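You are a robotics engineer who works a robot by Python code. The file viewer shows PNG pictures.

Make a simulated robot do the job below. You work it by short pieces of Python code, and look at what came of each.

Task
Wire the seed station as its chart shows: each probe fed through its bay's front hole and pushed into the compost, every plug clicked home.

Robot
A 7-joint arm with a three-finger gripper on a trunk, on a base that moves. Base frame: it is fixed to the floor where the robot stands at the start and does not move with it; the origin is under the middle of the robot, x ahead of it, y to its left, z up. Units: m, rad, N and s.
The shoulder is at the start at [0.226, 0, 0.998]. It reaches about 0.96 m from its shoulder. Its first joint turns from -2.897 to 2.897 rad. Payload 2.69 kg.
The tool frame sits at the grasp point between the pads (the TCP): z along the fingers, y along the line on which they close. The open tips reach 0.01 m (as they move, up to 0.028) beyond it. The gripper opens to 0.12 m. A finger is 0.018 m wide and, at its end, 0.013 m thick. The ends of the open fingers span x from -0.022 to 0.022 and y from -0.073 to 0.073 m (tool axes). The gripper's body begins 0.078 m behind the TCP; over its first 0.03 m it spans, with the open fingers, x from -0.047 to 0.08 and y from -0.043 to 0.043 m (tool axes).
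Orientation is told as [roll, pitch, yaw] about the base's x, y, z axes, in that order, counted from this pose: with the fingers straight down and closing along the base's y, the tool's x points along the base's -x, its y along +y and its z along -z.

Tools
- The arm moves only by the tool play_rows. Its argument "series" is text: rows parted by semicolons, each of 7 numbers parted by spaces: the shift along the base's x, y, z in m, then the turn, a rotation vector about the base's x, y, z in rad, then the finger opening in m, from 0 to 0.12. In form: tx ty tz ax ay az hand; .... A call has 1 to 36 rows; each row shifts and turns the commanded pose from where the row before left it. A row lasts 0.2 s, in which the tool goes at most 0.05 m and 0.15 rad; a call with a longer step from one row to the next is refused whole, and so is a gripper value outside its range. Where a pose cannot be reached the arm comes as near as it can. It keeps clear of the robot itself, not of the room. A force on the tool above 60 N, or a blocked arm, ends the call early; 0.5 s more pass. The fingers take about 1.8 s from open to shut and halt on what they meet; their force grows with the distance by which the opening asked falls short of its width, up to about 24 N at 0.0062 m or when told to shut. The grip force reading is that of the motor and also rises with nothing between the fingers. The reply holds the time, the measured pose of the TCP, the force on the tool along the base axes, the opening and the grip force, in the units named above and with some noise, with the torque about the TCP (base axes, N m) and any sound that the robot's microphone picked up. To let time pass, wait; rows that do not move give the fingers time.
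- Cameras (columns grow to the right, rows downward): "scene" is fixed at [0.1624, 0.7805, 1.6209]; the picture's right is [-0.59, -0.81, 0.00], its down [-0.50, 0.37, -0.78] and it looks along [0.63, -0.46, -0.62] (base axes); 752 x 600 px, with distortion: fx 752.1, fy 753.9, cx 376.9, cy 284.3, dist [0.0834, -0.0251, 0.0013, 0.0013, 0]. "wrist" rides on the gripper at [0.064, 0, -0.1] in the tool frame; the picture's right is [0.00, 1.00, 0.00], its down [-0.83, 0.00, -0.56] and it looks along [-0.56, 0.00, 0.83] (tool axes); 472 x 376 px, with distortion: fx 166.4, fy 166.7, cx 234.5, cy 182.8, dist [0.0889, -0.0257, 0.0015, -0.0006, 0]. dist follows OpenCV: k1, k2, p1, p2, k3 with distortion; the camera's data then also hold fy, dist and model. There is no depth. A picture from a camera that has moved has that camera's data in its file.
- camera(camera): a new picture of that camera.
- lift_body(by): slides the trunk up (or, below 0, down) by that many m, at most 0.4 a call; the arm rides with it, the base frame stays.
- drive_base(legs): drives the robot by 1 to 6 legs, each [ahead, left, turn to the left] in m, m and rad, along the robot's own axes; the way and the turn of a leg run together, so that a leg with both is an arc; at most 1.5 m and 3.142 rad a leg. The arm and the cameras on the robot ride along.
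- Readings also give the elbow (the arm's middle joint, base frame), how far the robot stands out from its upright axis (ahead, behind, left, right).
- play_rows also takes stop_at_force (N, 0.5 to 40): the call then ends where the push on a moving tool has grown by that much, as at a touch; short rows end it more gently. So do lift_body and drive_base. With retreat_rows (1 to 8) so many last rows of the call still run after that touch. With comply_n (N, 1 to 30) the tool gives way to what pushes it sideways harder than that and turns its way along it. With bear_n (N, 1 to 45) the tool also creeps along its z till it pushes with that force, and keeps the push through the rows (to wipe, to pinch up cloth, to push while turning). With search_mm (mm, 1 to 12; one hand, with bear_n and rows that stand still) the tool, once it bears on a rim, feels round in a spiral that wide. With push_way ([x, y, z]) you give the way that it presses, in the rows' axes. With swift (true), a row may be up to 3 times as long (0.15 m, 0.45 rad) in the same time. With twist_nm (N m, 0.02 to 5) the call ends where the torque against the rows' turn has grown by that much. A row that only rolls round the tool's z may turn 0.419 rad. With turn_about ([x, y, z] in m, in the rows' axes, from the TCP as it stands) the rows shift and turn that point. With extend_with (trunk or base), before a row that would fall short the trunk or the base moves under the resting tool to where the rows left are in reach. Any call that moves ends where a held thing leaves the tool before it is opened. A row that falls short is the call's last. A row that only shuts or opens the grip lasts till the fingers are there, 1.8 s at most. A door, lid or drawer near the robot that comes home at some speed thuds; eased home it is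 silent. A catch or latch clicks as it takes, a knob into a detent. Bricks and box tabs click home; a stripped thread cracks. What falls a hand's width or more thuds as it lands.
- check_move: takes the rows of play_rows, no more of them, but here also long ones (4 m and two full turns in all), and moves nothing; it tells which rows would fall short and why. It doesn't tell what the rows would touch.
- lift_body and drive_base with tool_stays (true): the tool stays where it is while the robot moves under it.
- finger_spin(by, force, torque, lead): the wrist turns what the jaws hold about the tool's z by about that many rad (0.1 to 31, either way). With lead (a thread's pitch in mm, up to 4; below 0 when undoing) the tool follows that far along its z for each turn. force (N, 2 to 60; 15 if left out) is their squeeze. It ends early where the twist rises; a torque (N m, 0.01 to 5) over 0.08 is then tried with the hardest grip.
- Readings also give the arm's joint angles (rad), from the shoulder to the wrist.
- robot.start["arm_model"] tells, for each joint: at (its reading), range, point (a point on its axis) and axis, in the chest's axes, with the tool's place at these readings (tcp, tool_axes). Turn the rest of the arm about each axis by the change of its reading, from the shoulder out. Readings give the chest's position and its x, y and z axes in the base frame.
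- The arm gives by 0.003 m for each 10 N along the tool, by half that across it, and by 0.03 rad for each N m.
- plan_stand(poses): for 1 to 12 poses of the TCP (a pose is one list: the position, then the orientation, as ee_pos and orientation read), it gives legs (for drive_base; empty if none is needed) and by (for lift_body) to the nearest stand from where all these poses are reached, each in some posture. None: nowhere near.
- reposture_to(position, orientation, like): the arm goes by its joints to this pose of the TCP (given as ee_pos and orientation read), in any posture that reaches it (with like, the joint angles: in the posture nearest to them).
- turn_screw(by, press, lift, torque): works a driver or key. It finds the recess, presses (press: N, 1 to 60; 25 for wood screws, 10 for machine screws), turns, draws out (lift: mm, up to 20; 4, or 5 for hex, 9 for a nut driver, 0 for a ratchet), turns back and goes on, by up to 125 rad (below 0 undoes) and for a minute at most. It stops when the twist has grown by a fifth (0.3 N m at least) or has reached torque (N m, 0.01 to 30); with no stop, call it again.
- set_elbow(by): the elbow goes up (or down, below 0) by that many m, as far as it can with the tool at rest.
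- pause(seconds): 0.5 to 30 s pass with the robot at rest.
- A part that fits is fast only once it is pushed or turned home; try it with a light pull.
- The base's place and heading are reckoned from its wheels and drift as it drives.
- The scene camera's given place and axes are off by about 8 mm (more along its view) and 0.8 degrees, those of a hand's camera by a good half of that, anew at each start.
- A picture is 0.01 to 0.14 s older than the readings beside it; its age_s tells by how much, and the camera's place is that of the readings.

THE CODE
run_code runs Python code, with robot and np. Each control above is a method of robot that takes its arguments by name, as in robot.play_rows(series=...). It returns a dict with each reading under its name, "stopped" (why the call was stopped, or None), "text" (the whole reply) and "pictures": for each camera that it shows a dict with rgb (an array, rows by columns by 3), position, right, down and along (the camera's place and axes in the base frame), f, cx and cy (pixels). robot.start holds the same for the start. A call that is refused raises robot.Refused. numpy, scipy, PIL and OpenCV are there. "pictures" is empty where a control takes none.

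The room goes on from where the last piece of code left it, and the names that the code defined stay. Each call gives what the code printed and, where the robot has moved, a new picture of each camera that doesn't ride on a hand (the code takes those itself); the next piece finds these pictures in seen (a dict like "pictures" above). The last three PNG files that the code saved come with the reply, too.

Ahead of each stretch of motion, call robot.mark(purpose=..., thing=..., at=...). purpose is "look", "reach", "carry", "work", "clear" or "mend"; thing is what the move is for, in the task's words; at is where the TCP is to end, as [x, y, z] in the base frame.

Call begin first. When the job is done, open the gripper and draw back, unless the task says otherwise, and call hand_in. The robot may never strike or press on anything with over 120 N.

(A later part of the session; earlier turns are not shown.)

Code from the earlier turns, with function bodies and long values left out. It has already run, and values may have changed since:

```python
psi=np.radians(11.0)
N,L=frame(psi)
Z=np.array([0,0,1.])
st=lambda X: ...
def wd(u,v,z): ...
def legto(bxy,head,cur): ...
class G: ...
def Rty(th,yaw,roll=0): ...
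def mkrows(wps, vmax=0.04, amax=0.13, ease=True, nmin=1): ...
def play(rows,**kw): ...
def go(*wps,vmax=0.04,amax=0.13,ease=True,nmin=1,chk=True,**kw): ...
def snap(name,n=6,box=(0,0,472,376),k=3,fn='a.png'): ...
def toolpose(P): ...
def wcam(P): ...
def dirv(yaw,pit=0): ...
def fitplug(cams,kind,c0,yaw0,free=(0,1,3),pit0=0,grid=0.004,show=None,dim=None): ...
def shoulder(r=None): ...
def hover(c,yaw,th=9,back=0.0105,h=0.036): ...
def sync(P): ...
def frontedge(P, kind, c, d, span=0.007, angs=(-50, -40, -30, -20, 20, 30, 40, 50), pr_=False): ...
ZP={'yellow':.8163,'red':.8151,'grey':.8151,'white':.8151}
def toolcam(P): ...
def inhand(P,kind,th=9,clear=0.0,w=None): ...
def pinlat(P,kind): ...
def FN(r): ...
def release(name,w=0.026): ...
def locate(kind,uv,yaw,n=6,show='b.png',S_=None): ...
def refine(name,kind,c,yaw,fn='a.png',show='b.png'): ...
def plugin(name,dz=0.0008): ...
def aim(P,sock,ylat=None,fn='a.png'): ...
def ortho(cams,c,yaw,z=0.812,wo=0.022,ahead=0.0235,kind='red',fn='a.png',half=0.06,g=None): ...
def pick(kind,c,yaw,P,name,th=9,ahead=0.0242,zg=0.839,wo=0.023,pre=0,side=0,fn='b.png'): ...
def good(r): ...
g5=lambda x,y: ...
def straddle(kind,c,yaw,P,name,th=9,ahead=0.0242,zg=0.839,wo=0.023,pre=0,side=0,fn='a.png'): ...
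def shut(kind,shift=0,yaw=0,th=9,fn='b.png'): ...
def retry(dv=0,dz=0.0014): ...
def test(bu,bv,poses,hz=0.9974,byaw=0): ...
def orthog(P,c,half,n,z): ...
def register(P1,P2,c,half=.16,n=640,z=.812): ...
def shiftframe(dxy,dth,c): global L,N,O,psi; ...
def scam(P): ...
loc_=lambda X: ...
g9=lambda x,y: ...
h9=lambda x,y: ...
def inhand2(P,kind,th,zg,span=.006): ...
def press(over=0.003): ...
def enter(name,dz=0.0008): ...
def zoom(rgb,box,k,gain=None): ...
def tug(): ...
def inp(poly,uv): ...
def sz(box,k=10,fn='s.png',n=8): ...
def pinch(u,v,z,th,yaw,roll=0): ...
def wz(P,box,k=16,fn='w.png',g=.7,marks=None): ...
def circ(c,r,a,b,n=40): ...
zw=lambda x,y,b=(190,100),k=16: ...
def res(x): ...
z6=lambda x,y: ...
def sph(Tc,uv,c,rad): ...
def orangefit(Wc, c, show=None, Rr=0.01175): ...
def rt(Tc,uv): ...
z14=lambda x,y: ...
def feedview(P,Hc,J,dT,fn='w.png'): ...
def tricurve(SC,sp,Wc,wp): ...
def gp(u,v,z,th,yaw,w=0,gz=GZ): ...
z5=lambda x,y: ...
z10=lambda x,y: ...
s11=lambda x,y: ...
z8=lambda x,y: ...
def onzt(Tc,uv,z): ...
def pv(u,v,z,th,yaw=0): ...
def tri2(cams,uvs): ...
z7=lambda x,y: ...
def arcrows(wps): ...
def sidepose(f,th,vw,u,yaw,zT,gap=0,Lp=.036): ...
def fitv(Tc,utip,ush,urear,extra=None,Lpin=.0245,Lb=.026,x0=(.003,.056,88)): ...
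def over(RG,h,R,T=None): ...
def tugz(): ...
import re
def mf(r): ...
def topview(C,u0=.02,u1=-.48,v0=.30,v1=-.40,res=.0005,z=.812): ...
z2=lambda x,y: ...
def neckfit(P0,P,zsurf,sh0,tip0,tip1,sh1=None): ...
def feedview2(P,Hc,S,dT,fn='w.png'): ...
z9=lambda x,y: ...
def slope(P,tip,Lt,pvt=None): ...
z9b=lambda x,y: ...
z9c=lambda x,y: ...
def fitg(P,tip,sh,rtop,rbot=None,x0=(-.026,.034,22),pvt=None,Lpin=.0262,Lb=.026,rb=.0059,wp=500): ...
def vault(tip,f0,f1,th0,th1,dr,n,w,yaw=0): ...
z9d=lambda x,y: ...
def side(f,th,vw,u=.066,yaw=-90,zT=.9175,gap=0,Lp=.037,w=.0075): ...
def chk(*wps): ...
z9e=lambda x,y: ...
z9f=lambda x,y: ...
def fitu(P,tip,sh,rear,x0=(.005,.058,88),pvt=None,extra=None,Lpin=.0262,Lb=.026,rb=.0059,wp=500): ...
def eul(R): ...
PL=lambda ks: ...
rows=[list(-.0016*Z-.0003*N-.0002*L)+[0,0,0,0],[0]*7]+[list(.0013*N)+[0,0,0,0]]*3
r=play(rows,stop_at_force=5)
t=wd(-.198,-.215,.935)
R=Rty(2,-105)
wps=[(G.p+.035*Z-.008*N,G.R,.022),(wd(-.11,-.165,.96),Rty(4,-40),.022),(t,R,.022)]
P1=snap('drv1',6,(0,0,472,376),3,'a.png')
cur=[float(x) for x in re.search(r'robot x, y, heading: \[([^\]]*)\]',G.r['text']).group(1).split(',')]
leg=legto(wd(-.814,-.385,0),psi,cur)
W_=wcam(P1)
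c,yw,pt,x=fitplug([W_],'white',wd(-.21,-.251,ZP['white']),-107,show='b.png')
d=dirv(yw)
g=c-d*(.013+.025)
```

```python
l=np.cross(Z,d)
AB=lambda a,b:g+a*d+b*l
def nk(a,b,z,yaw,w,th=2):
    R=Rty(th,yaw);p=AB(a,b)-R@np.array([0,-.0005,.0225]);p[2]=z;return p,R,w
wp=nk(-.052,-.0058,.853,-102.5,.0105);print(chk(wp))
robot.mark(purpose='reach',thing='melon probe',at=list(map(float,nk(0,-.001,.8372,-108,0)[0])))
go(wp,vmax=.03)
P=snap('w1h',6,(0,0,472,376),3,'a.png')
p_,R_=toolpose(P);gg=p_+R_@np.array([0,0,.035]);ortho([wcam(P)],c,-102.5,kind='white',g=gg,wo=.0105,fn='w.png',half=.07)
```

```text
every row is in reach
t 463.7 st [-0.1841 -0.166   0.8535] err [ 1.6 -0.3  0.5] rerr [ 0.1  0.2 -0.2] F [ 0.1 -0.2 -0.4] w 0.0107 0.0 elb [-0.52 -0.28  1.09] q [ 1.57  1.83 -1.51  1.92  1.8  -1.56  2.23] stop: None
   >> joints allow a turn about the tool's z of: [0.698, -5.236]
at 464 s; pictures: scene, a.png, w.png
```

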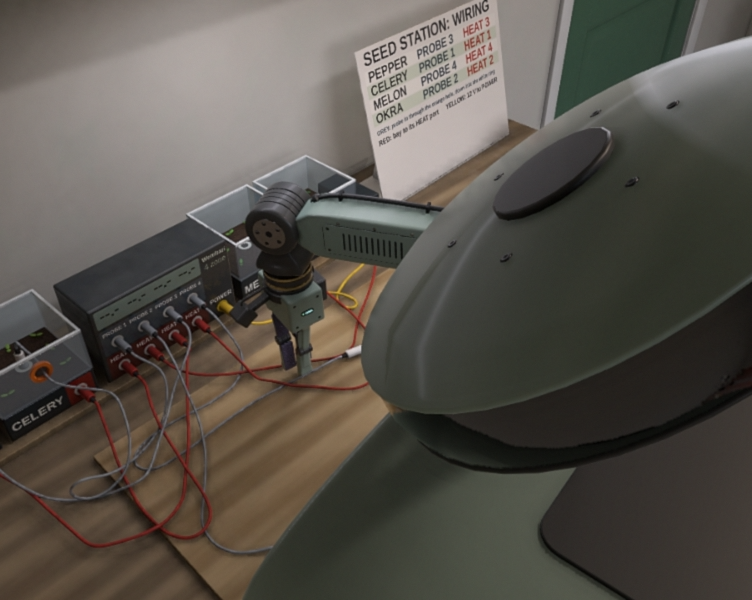

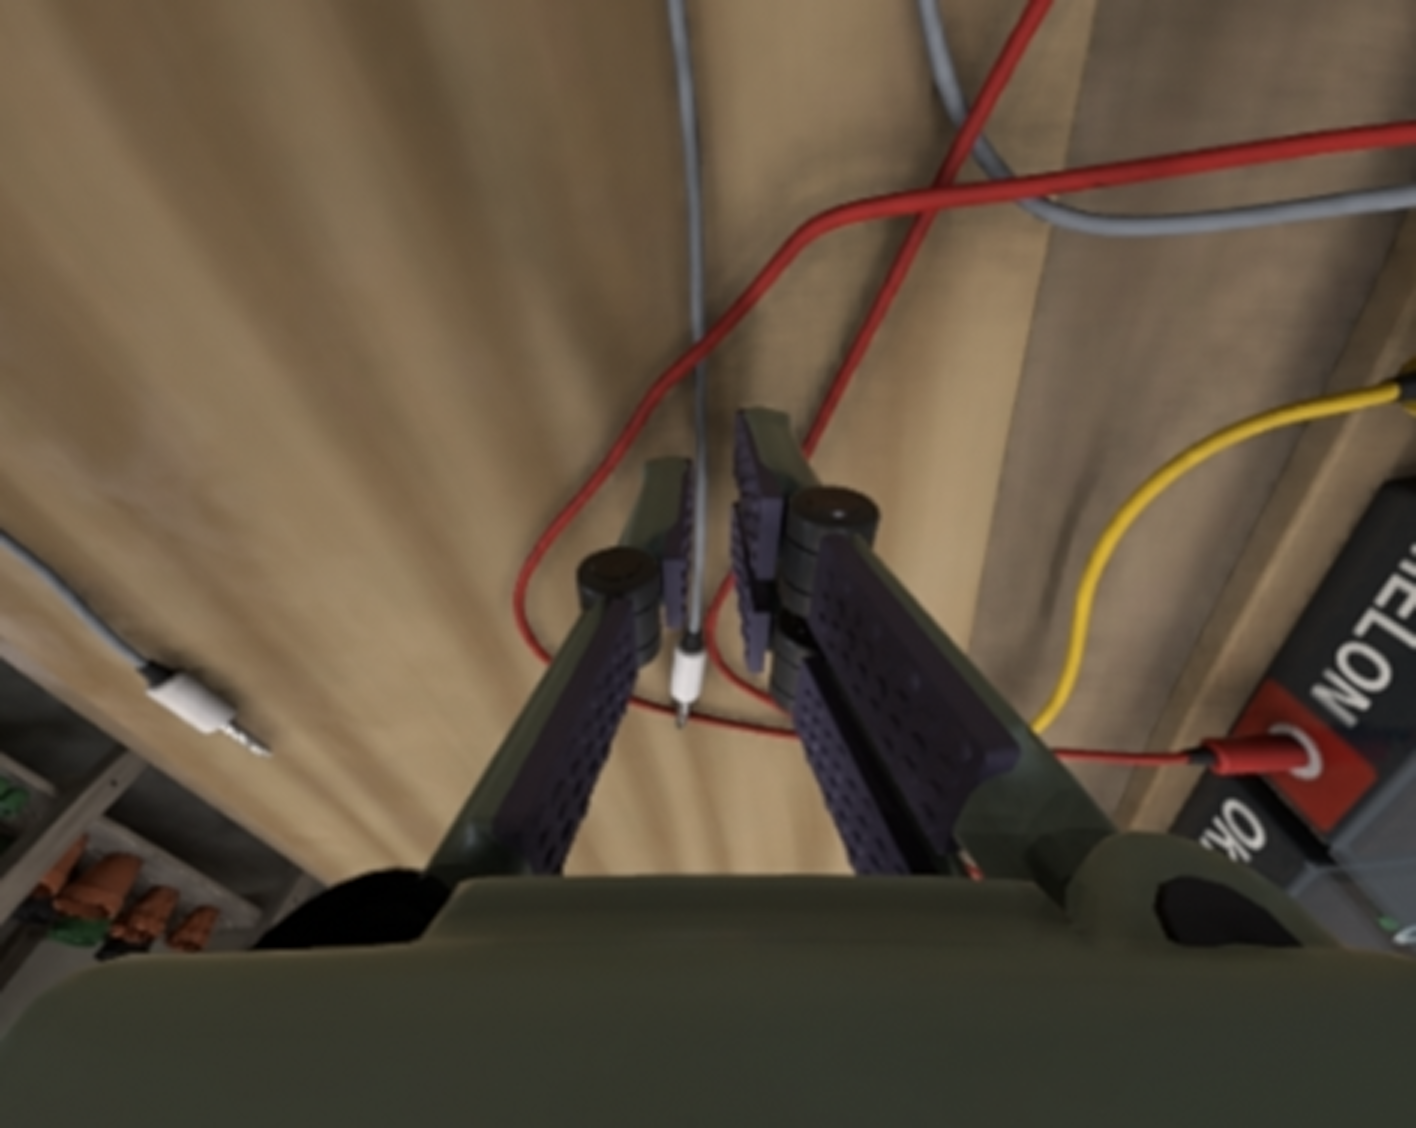

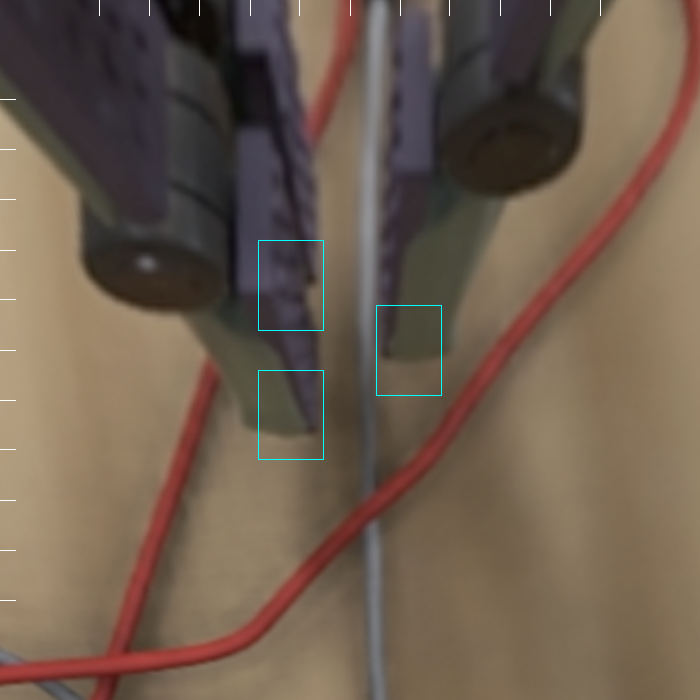

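```python
W_=wcam(P);c2,yw2,pt,x=fitplug([W_],'white',c,yw,show=None,grid=.002)
s_=frontedge(W_,'white',c2,dirv(yw2),span=.004);print('edge',s_)
dp=sync(P);print(dp)
c2=c2+[dp[0],dp[1],0]
d=dirv(yw2);l=np.cross(Z,d);g=c2-d*(.013+.0255);print(st(g))
y0=G.R[:,1].copy();y0[2]=0
p0=G.p-y0*.0022;p0[2]=.8392
go((p0+.006*Z,G.R,.0105),(p0,G.R,.0105),vmax=.006,stop_at_force=3)
wps=[nk(-.03,-.0034,.839,-104.5,.0105),nk(-.012,-.0014,.839,-106.5,.0115),nk(0,-.0008,.839,-108,.0135)]
print([st(w[0]) for w in wps])
go(*wps,vmax=.008,stop_at_force=4)
P=snap('w1s',6,(0,0,472,376),3,'a.png')
p_,R_=toolpose(P);gg=p_+R_@np.array([0,0,.0245]);ortho([wcam(P)],c,-108,kind='white',g=gg,z=.8145,wo=.0135,fn='w.png',half=.07)
```

```text
fit white [-212.3 -253.2  815.1 -108.4    0.    25.     5.6] score 58.9
edge -0.001999999999999999
[-0.0004  0.0003 -0.0005]
[-0.2006 -0.2162  0.8151]
t 465.2 st [-0.187  -0.1647  0.8362] err [-0.2  1.  -3. ] rerr [ 0.1  0.2 -0.2] F [-0.2  0.9 -0.2] w 0.0107 0.1 elb [-0.52 -0.28  1.08] q [ 1.58  1.8  -1.54  1.94  1.78 -1.54  2.24] stop: None
   >> joints allow a turn about the tool's z of: [0.698, -5.236]
[array([-0.1937, -0.186 ,  0.839 ]), array([-0.1974, -0.2038,  0.839 ]), array([-0.2006, -0.2154,  0.839 ])]
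t 467.6 st [-0.199  -0.2043  0.8391] err [0. 0. 0.] rerr [0. 0. 0.] F [ 0.1 -0.8  3.5] w 0.015 0.0 elb [-0.55 -0.29  1.08] q [ 1.64  1.81 -1.54  1.9   1.78 -1.54  2.21] stop: stopped in row 8: the force on the tool changed by as much as was asked; the commanded pose now lies on the row's line, as far along as the tool got
   >> joints allow a turn about the tool's z of: [0.698, -5.236]
   >> stopped in row 8: the force on the tool changed by as much as was asked; the commanded pose now lies on the row's line, as far along as the tool got
at 468 s; pictures: scene, a.png, w.png
```

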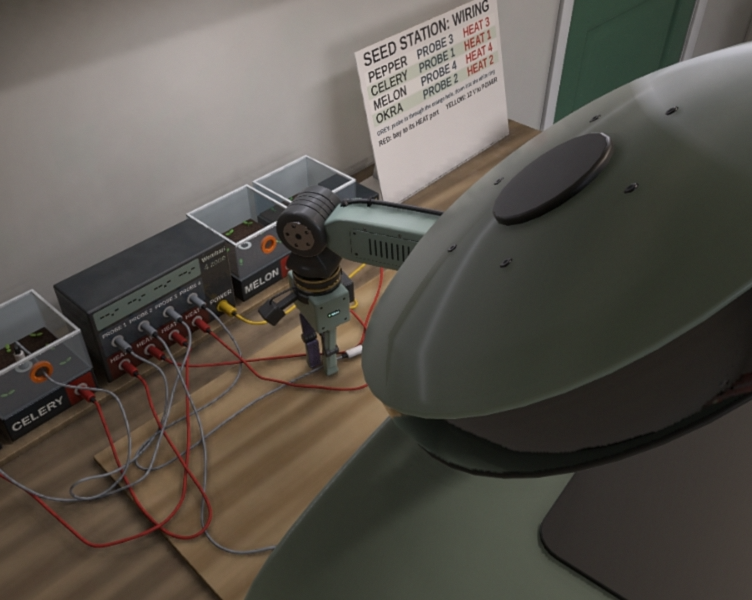

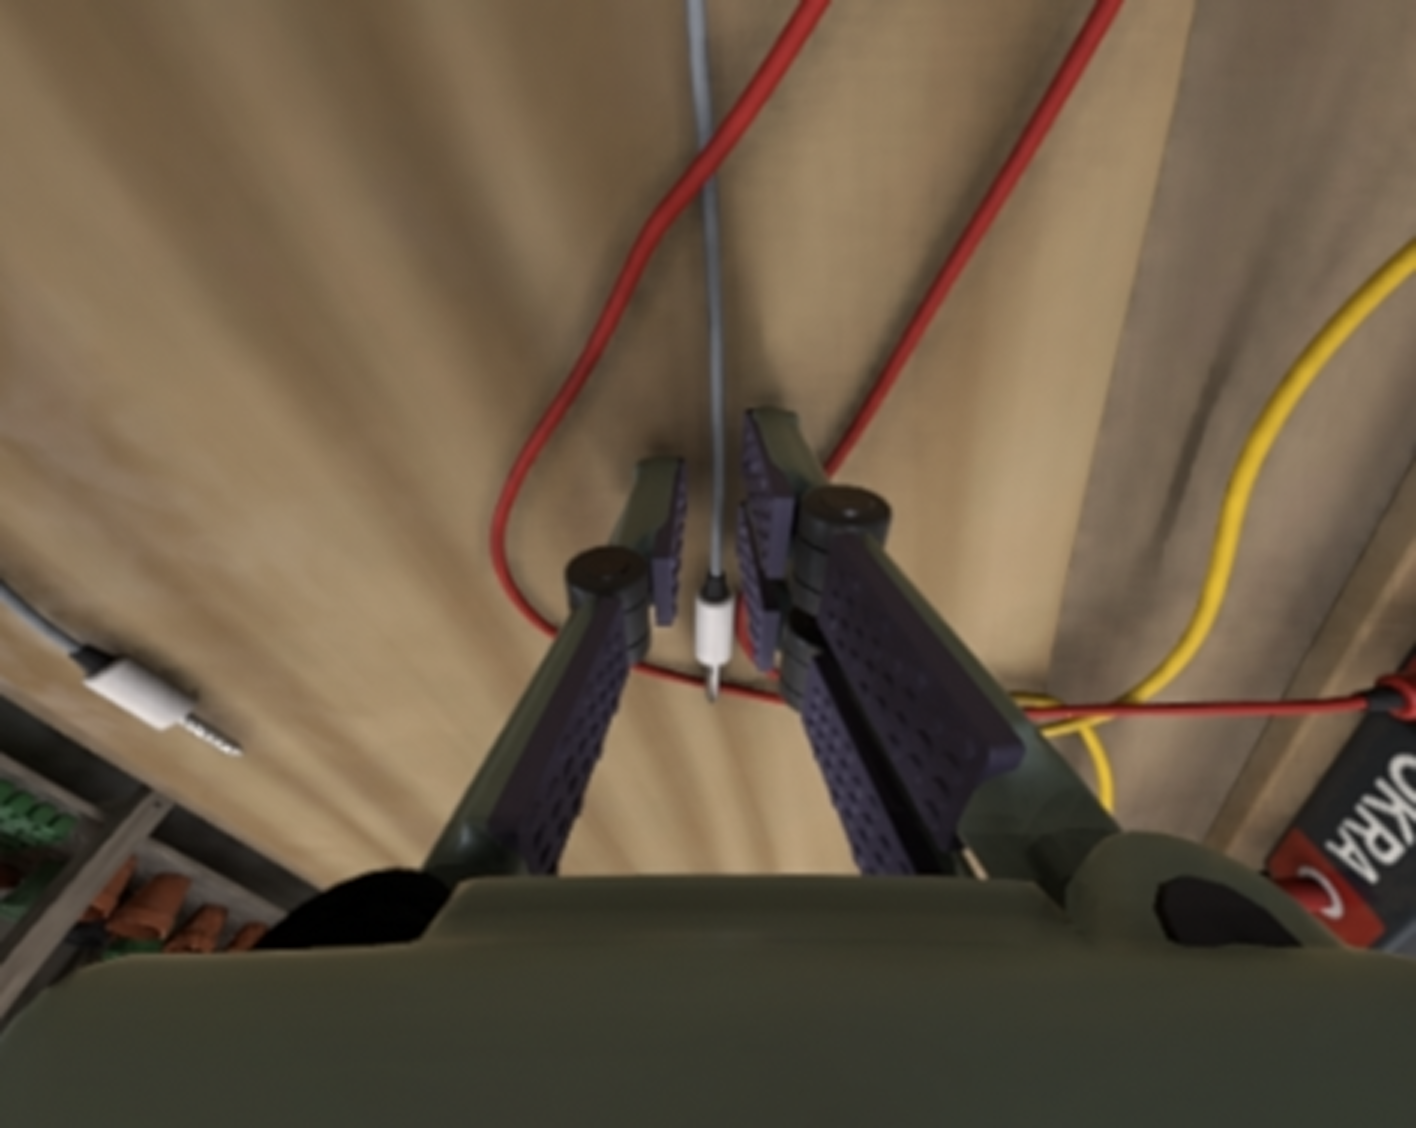

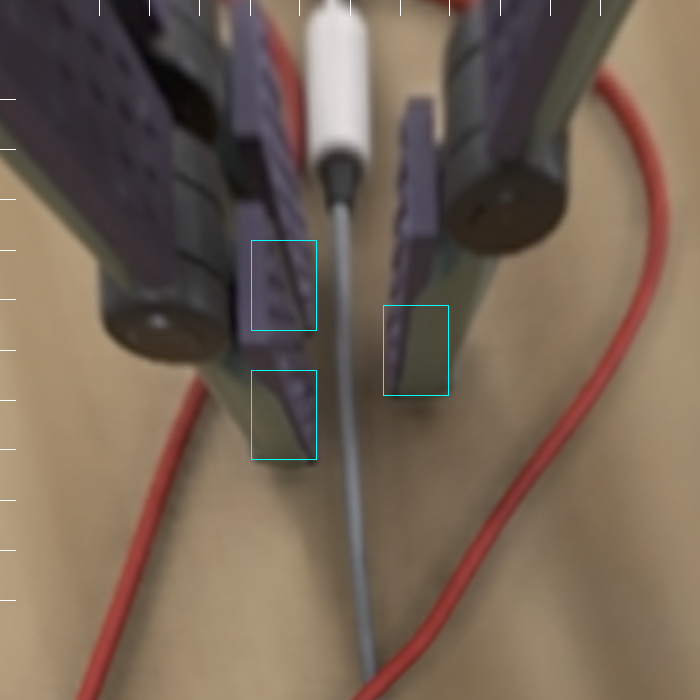

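```python
f=dirv(-107);y0=np.cross(Z,f);p0=G.p.copy()
R=Rty(2,-108)
go((p0-.008*f-.0008*Z,G.R,.015),(p0-.007*f-.0028*Z,G.R,.018),(p0+.002*f-.0028*Z+.001*y0,R,.027),(p0+.0145*f-.0028*Z+.0015*y0,R,.03),vmax=.006,stop_at_force=6)
P=snap('w1s',6,(0,0,472,376),3,'a.png')
p_,R_=toolpose(P);gg=p_+R_@np.array([0,0,.0235]);ortho([wcam(P)],c,-108,kind='white',g=gg,z=.8145,wo=.03,fn='w.png',half=.07)
```

```text
t 469.3 st [-0.197  -0.1948  0.837 ] err [0. 0. 0.] rerr [0. 0. 0.] F [-1.3 -1.1  4. ] w 0.0272 0.0 elb [-0.55 -0.29  1.08] q [ 1.63  1.81 -1.54  1.91  1.78 -1.54  2.25] stop: stopped in row 5: the force on the tool changed by as much as was asked; the commanded pose now lies on the row's line, as far along as the tool got
   >> joints allow a turn about the tool's z of: [0.698, -5.236]
   >> stopped in row 5: the force on the tool changed by as much as was asked; the commanded pose now lies on the row's line, as far along as the tool got
at 469 s; pictures: scene, a.png, w.png
```

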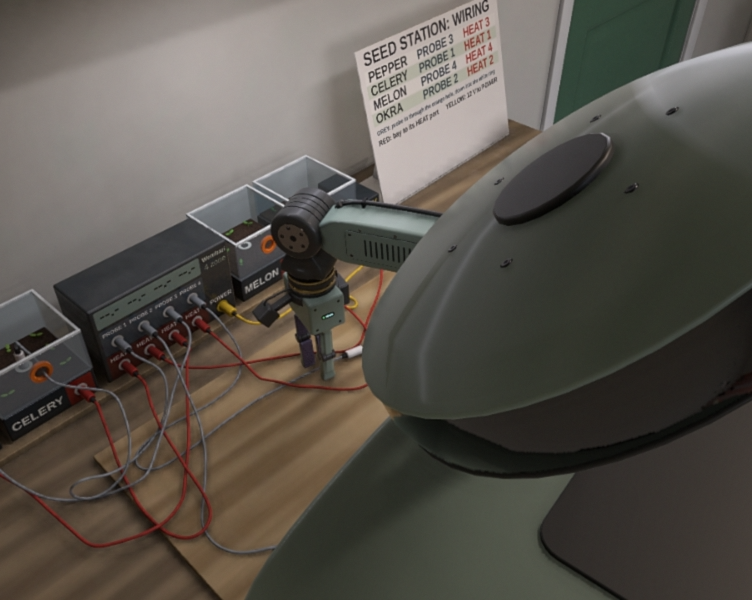

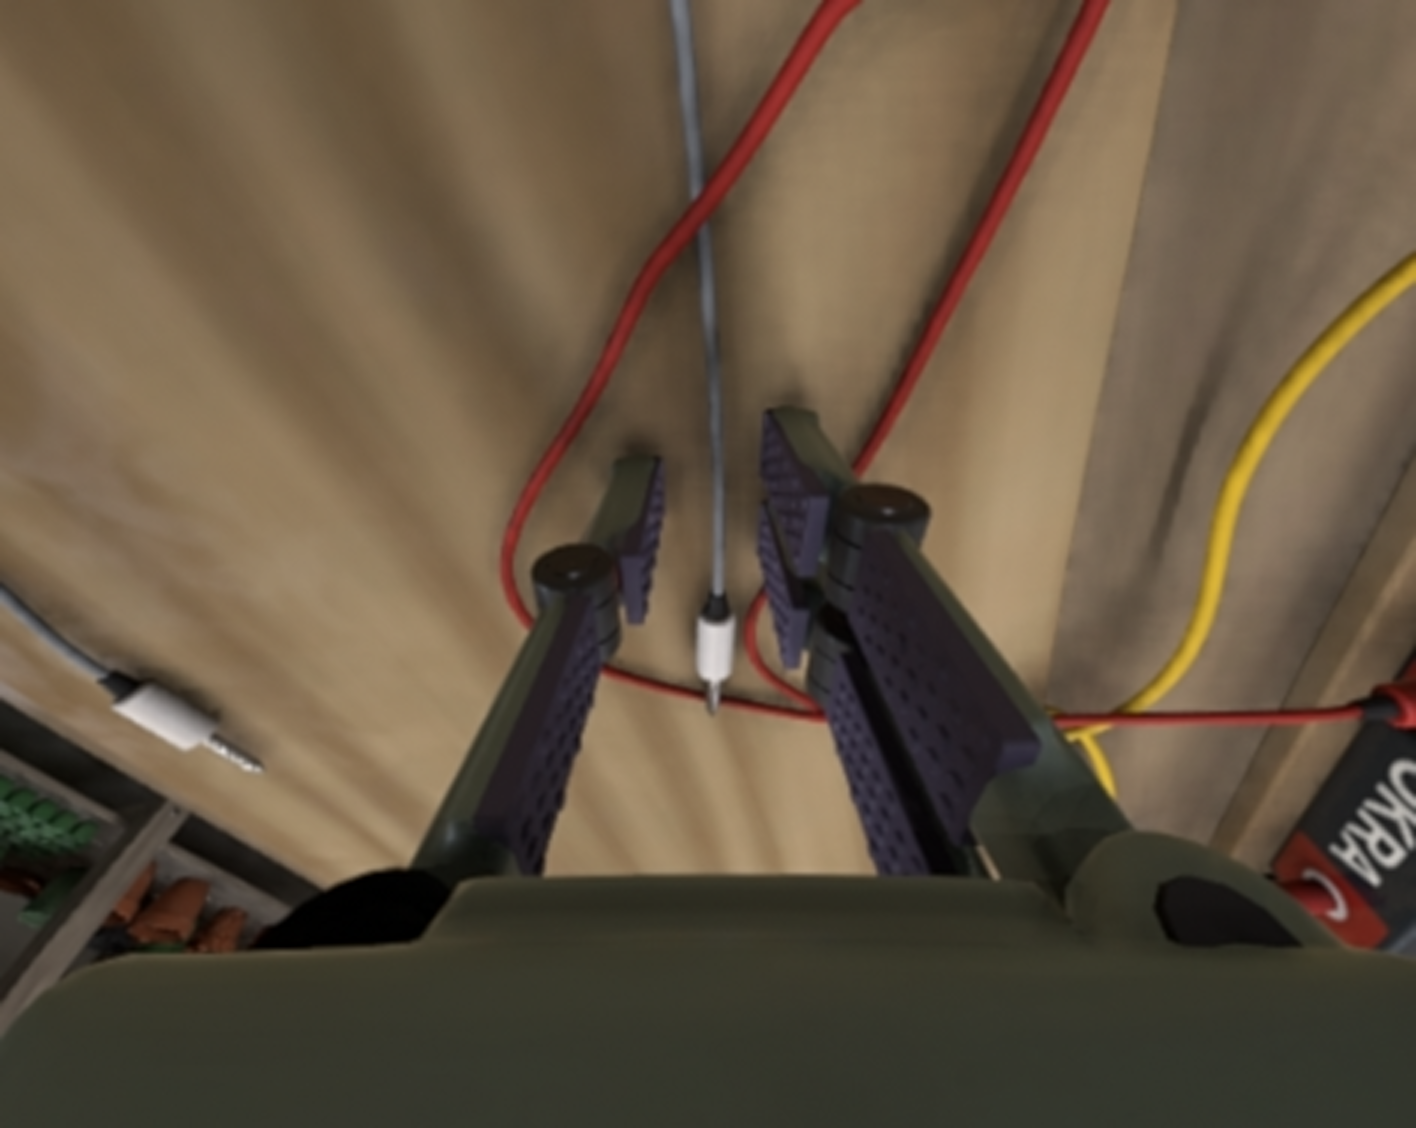

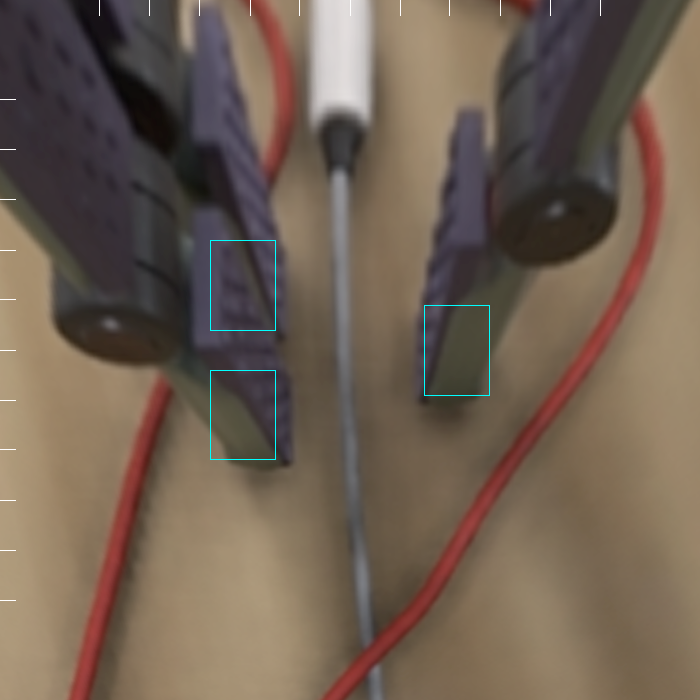

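```python
f=dirv(-107.5);y0=np.cross(Z,f);p0=G.p.copy();R=Rty(2,-108)
go((p0+.003*f+.0012*Z,R,.027),(p0+.022*f+.0012*Z+.0022*y0,R,.027),vmax=.006,stop_at_force=7)
P=snap('w1s',6,(0,0,472,376),3,None)
p_,R_=toolpose(P);gg=p_+R_@np.array([0,0,.0235]);ortho([wcam(P)],c,-108,kind='white',g=gg,z=.8145,wo=.027,fn='w.png',half=.07)
```

```text
t 470.8 st [-0.1976 -0.2016  0.8377] err [0. 0. 0.] rerr [0. 0. 0.] F [ 0.8 -1.2  2.6] w 0.0272 0.6 elb [-0.55 -0.28  1.08] q [ 1.63  1.8  -1.54  1.9   1.78 -1.55  2.24] stop: stopped in row 5: the force on the tool changed by as much as was asked; the commanded pose now lies on the row's line, as far along as the tool got
   >> joints allow a turn about the tool's z of: [0.698, -5.236]
   >> stopped in row 5: the force on the tool changed by as much as was asked; the commanded pose now lies on the row's line, as far along as the tool got
at 471 s; pictures: scene, w.png
```

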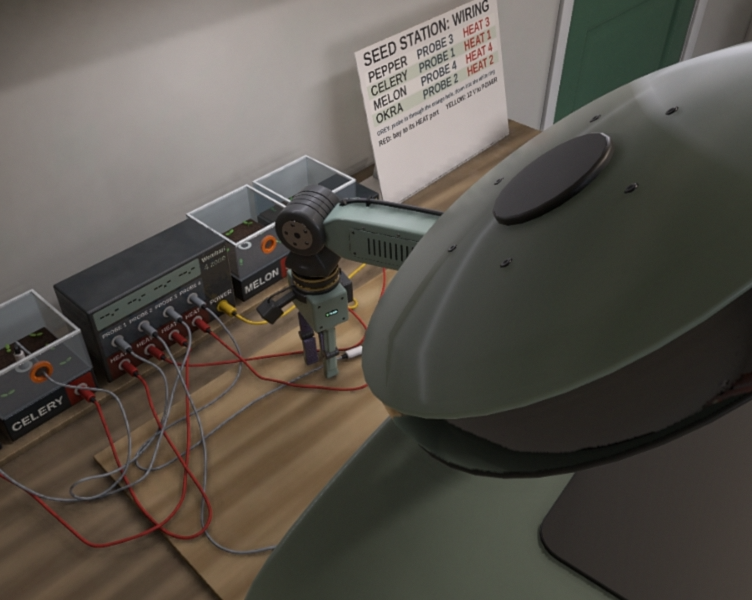

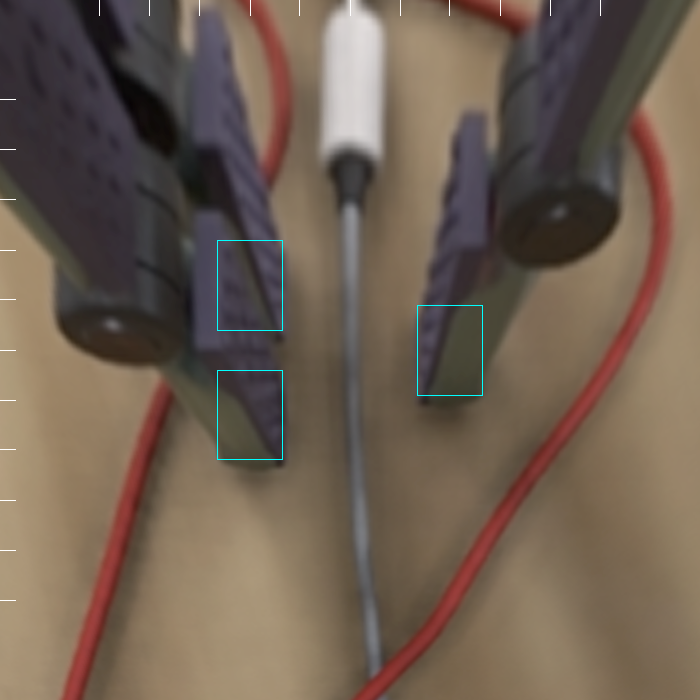

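```python
p0=G.p.copy()
rows=[list(.0005*Z)+[0,0,0,.036],list(.004*Z)+[0,0,0,.036]]
play(rows+mkrows([],0).tolist() if 0 else rows)
go((p0+.007*Z+.005*f,R,.02),(p0+.006*Z+.0145*f,R,.0095),vmax=.008)
P=snap('w1s',6,(0,0,472,376),3,None)
p_,R_=toolpose(P);gg=p_+R_@np.array([0,0,.029]);ortho([wcam(P)],c,-108,kind='white',g=gg,z=.8145,wo=.0095,fn='w.png',half=.07)
```

```text
t 473.9 st [-0.197  -0.2031  0.8413] err [ 0.8 -1.3 -0.9] rerr [0. 0. 0.] F [-0.5  0.6  0. ] w 0.0365 0.1 elb [-0.54 -0.28  1.08] q [ 1.63  1.8  -1.53  1.89  1.78 -1.56  2.24] stop: None
   >> joints allow a turn about the tool's z of: [0.698, -5.236]
t 475.1 st [-0.2019 -0.2166  0.8413] err [ 0.2 -1.1 -2.4] rerr [ 0.1 -0.  -0.2] F [0.3 0.1 0.5] w 0.0099 0.1 elb [-0.55 -0.29  1.08] q [ 1.66  1.8  -1.52  1.88  1.77 -1.56  2.2 ] stop: None
   >> joints allow a turn about the tool's z of: [0.698, -5.236]
at 475 s; pictures: scene, w.png
```

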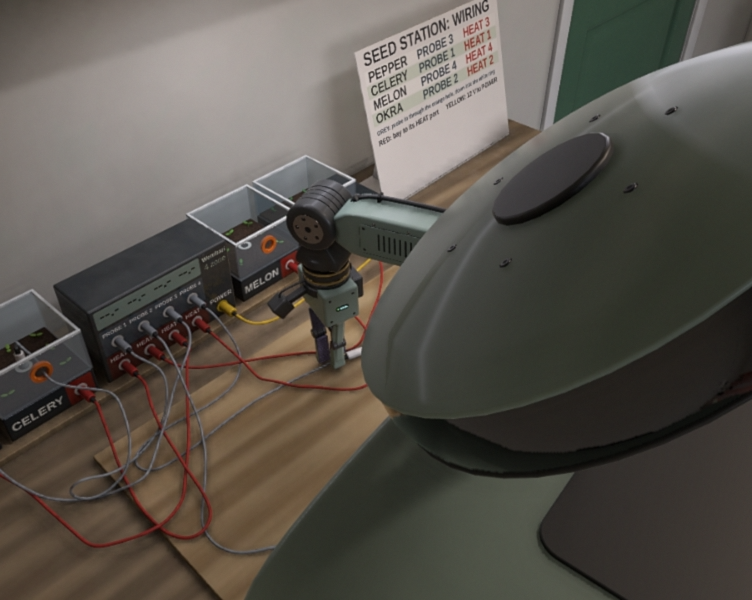

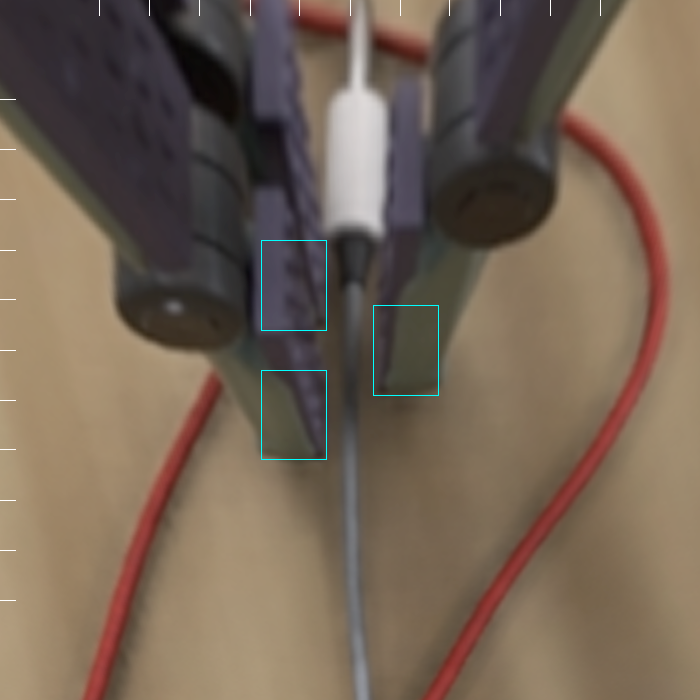

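```python
p1=G.p-.0033*f;p1[2]=.8388
go((p1,R,.0095),vmax=.003,stop_at_force=3)
r=play([[0,0,-.0005,0,0,0,0]])
P0=snap('w1p0',8,(0,0,472,376),3,'a.png')
wz(P0,(215,170,255,250),14,'w.png')
```

```text
t 477.0 st [-0.2026 -0.2136  0.8382] err [0. 0. 0.] rerr [0. 0. 0.] F [ 0.3 -0.2  1.6] w 0.0099 0.1 elb [-0.55 -0.29  1.08] q [ 1.66  1.79 -1.53  1.89  1.77 -1.56  2.21] stop: stopped in row 4: the force on the tool changed by as much as was asked; the commanded pose now lies on the row's line, as far along as the tool got
   >> joints allow a turn about the tool's z of: [0.698, -5.236]
   >> stopped in row 4: the force on the tool changed by as much as was asked; the commanded pose now lies on the row's line, as far along as the tool got
t 477.8 st [-0.2009 -0.2142  0.8391] err [ 1.8 -0.3  1.4] rerr [0. 0. 0.] F [-0.4 -0.5  0. ] w 0.0028 23.5 elb [-0.55 -0.29  1.08] q [ 1.65  1.79 -1.53  1.88  1.77 -1.56  2.21] stop: None
   >> joints allow a turn about the tool's z of: [0.698, -5.236]
at 478 s; pictures: scene, a.png, w.png
```

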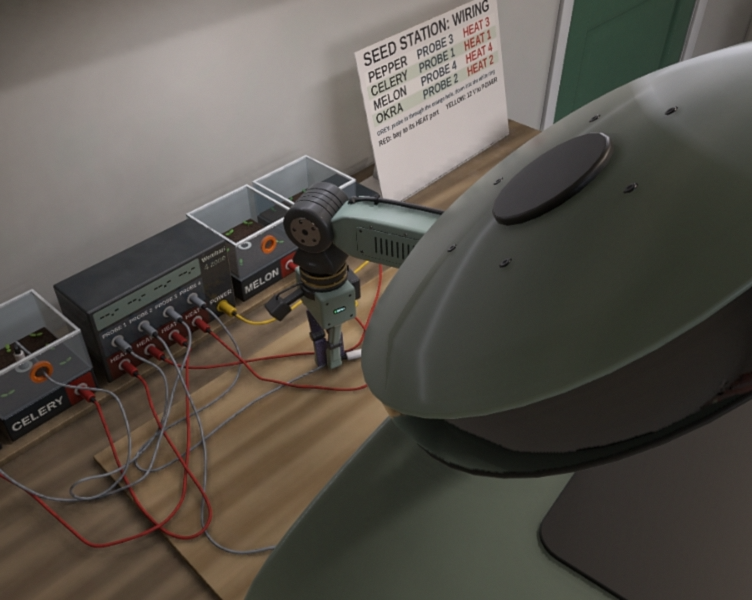

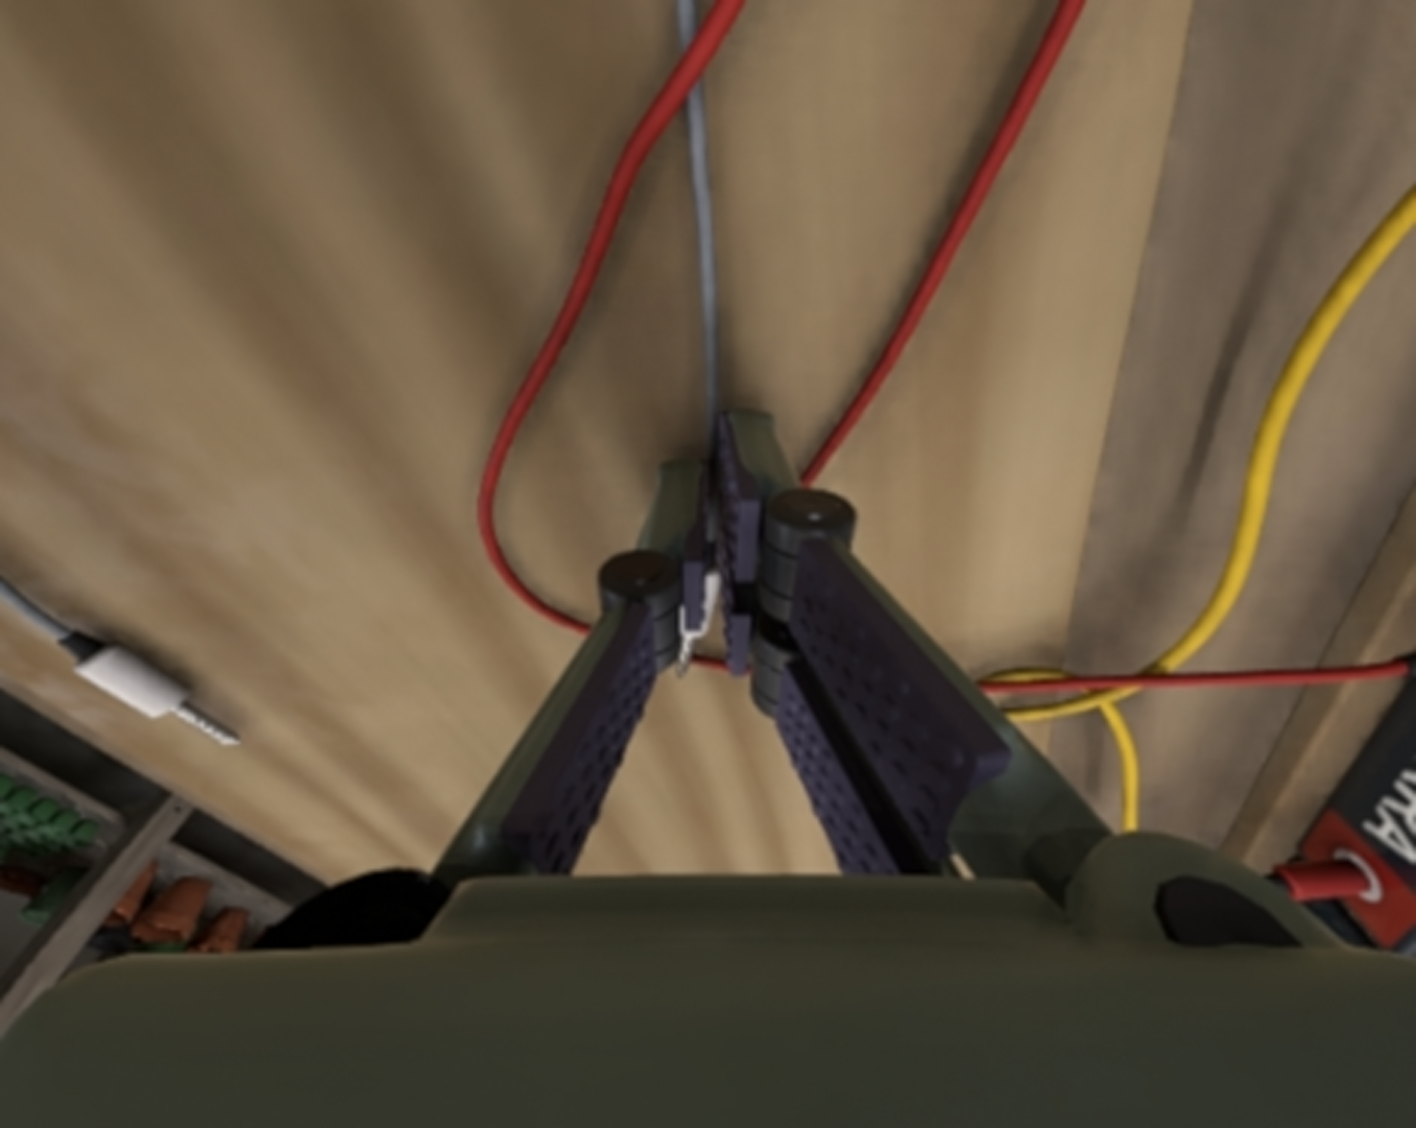

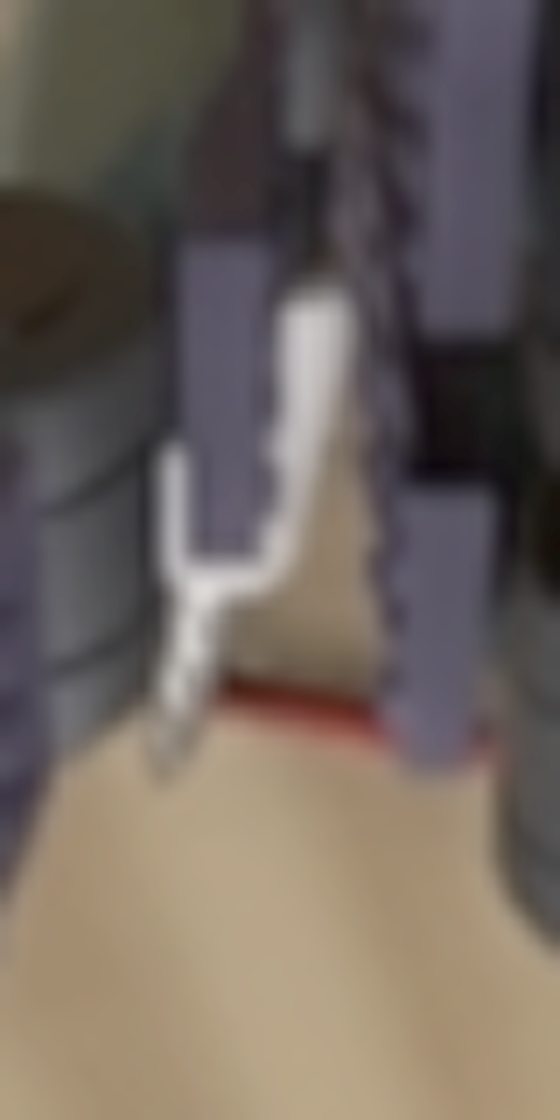

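```python
robot.mark(purpose='carry',thing='melon probe',at=list(map(float,pinch(-.088,-.278,.900,11,6)[0])))
go((G.p+.015*Z,G.R,0),(wd(-.192,-.222,.878),Rty(5,-100),0),vmax=.015)
P=snap('w1l',6,(0,0,472,376),3,'a.png')
wz(P,(205,160,265,250),12,'w.png');S_=sz((270,300,400,420),8,'s.png')
```

```text
t 479.0 st [-0.1883 -0.223   0.8789] err [ 3.8 -0.2  0.9] rerr [ 0.2  0.3 -0. ] F [-0.1  0.9 -0.7] w 0.0028 24.1 elb [-0.54 -0.28  1.09] q [ 1.61  1.84 -1.48  1.82  1.78 -1.64  2.05] stop: None
   >> joints allow a turn about the tool's z of: [0.873, -5.061]
at 479 s; pictures: scene, a.png, w.png, s.png
```

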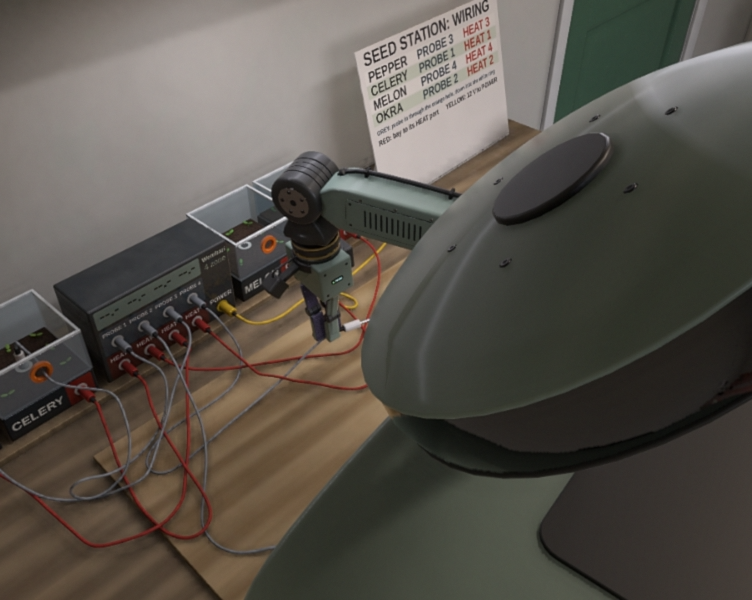

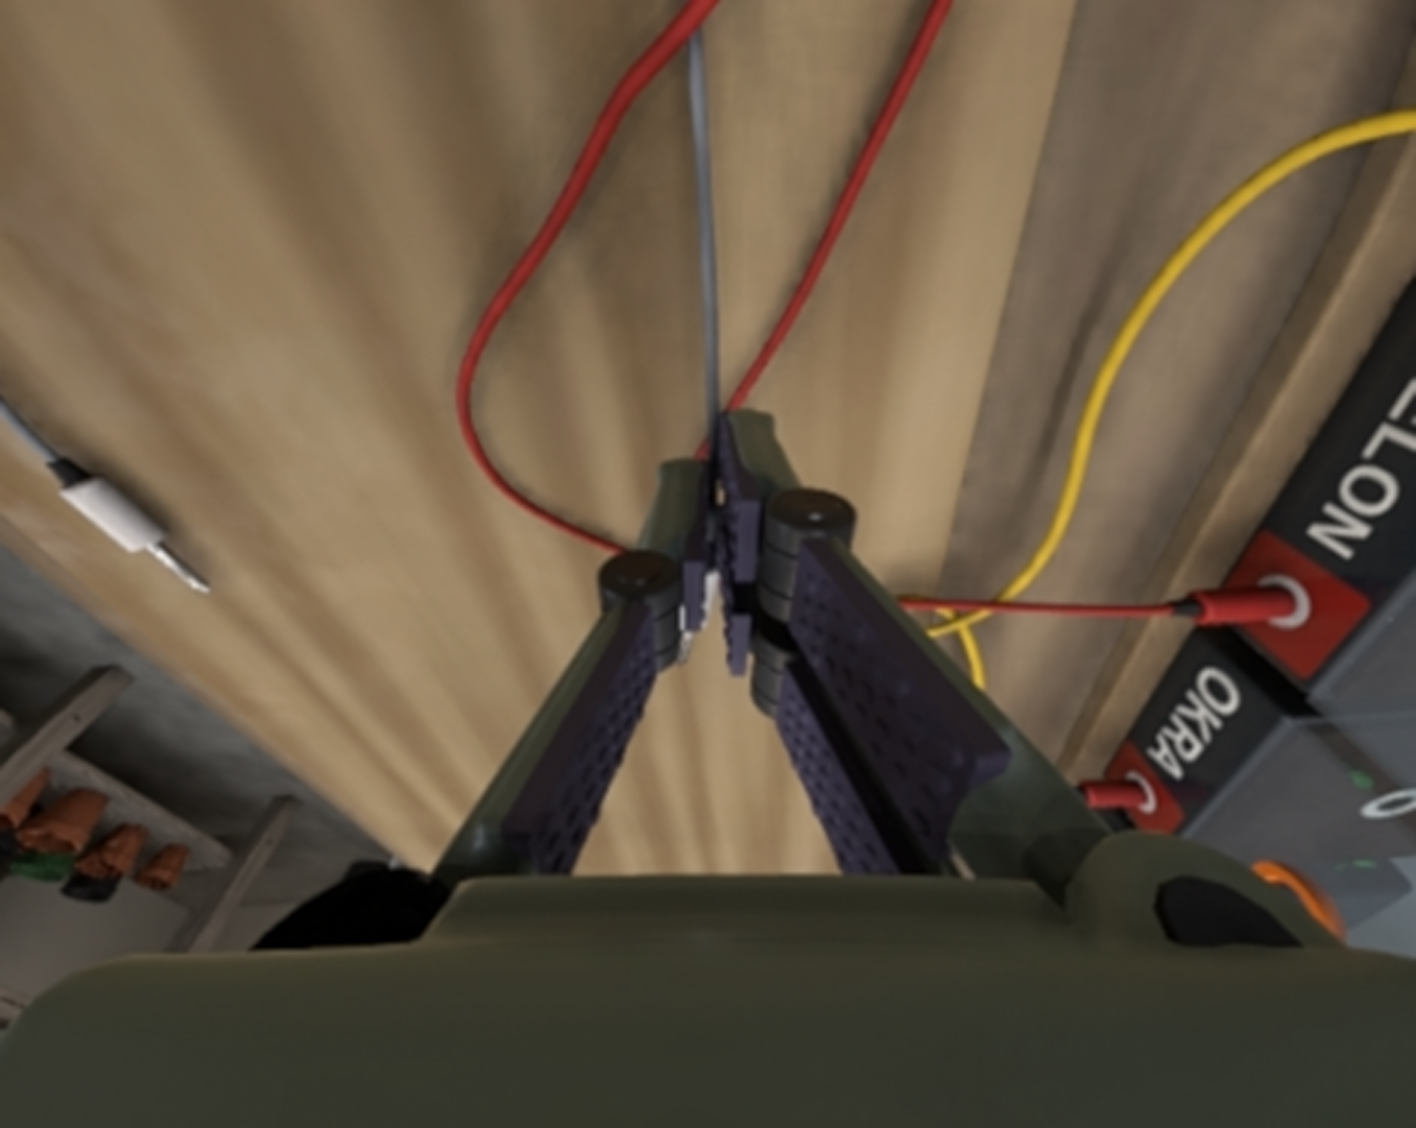

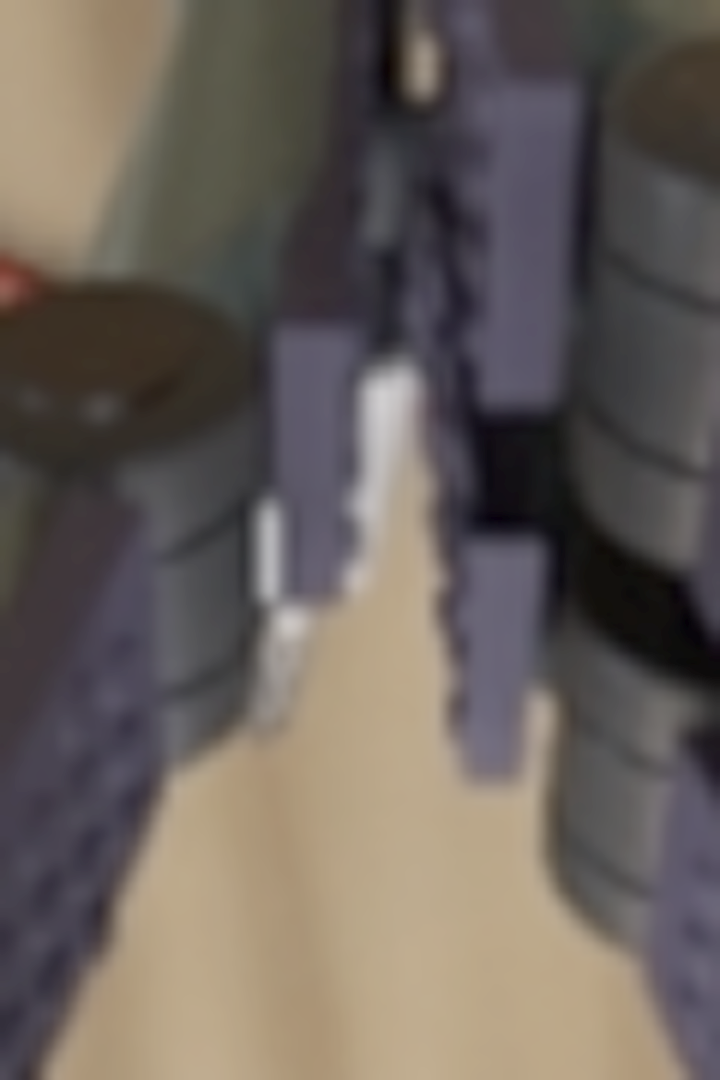

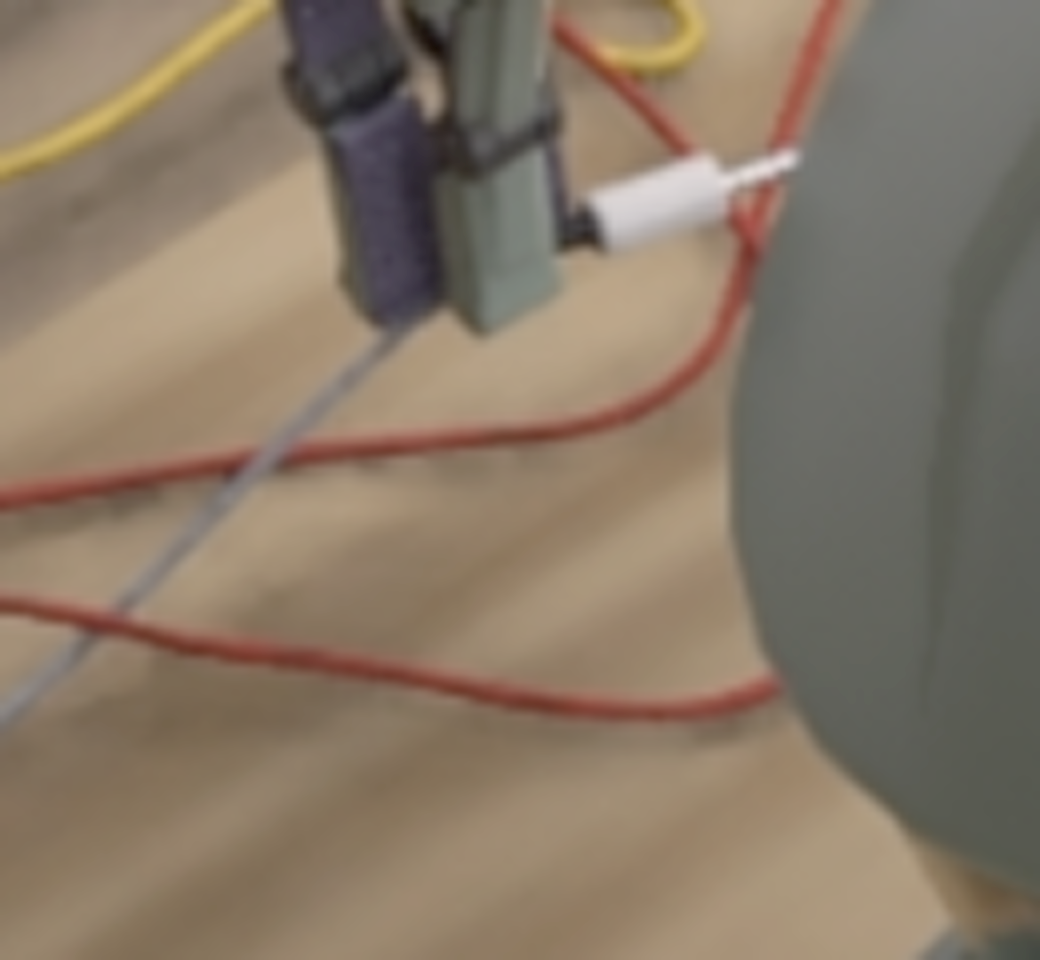

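```python
wp=pinch(-.090,-.279,.900,10,10)
wps=[(wd(-.16,-.25,.91),Rty(7,-55),0),(wd(-.122,-.277,.92),Rty(9.5,-3),0),wp]
print(chk(*wps))
go(*wps,vmax=.025,amax=.12)
P=snap('w1p1',8,(0,0,472,376),3,'a.png')
wz(P,(215,170,255,250),14,'w.png');S_=sz((230,200,340,300),9,'s.png')
```

```text
every row is in reach
t 483.1 st [-0.0996 -0.2808  0.9205] err [ 2.8  1.  -0.1] rerr [-0.3 -0.2  0.3] F [-0.5  0.3  0.1] w 0.0028 23.7 elb [-0.49 -0.28  1.06] q [ 1.48  1.73 -1.34  1.43  1.72 -1.64 -0.1 ] stop: None
   >> joints allow a turn about the tool's z of: [3.142, -2.793]
at 483 s; pictures: scene, a.png, w.png, s.png
```

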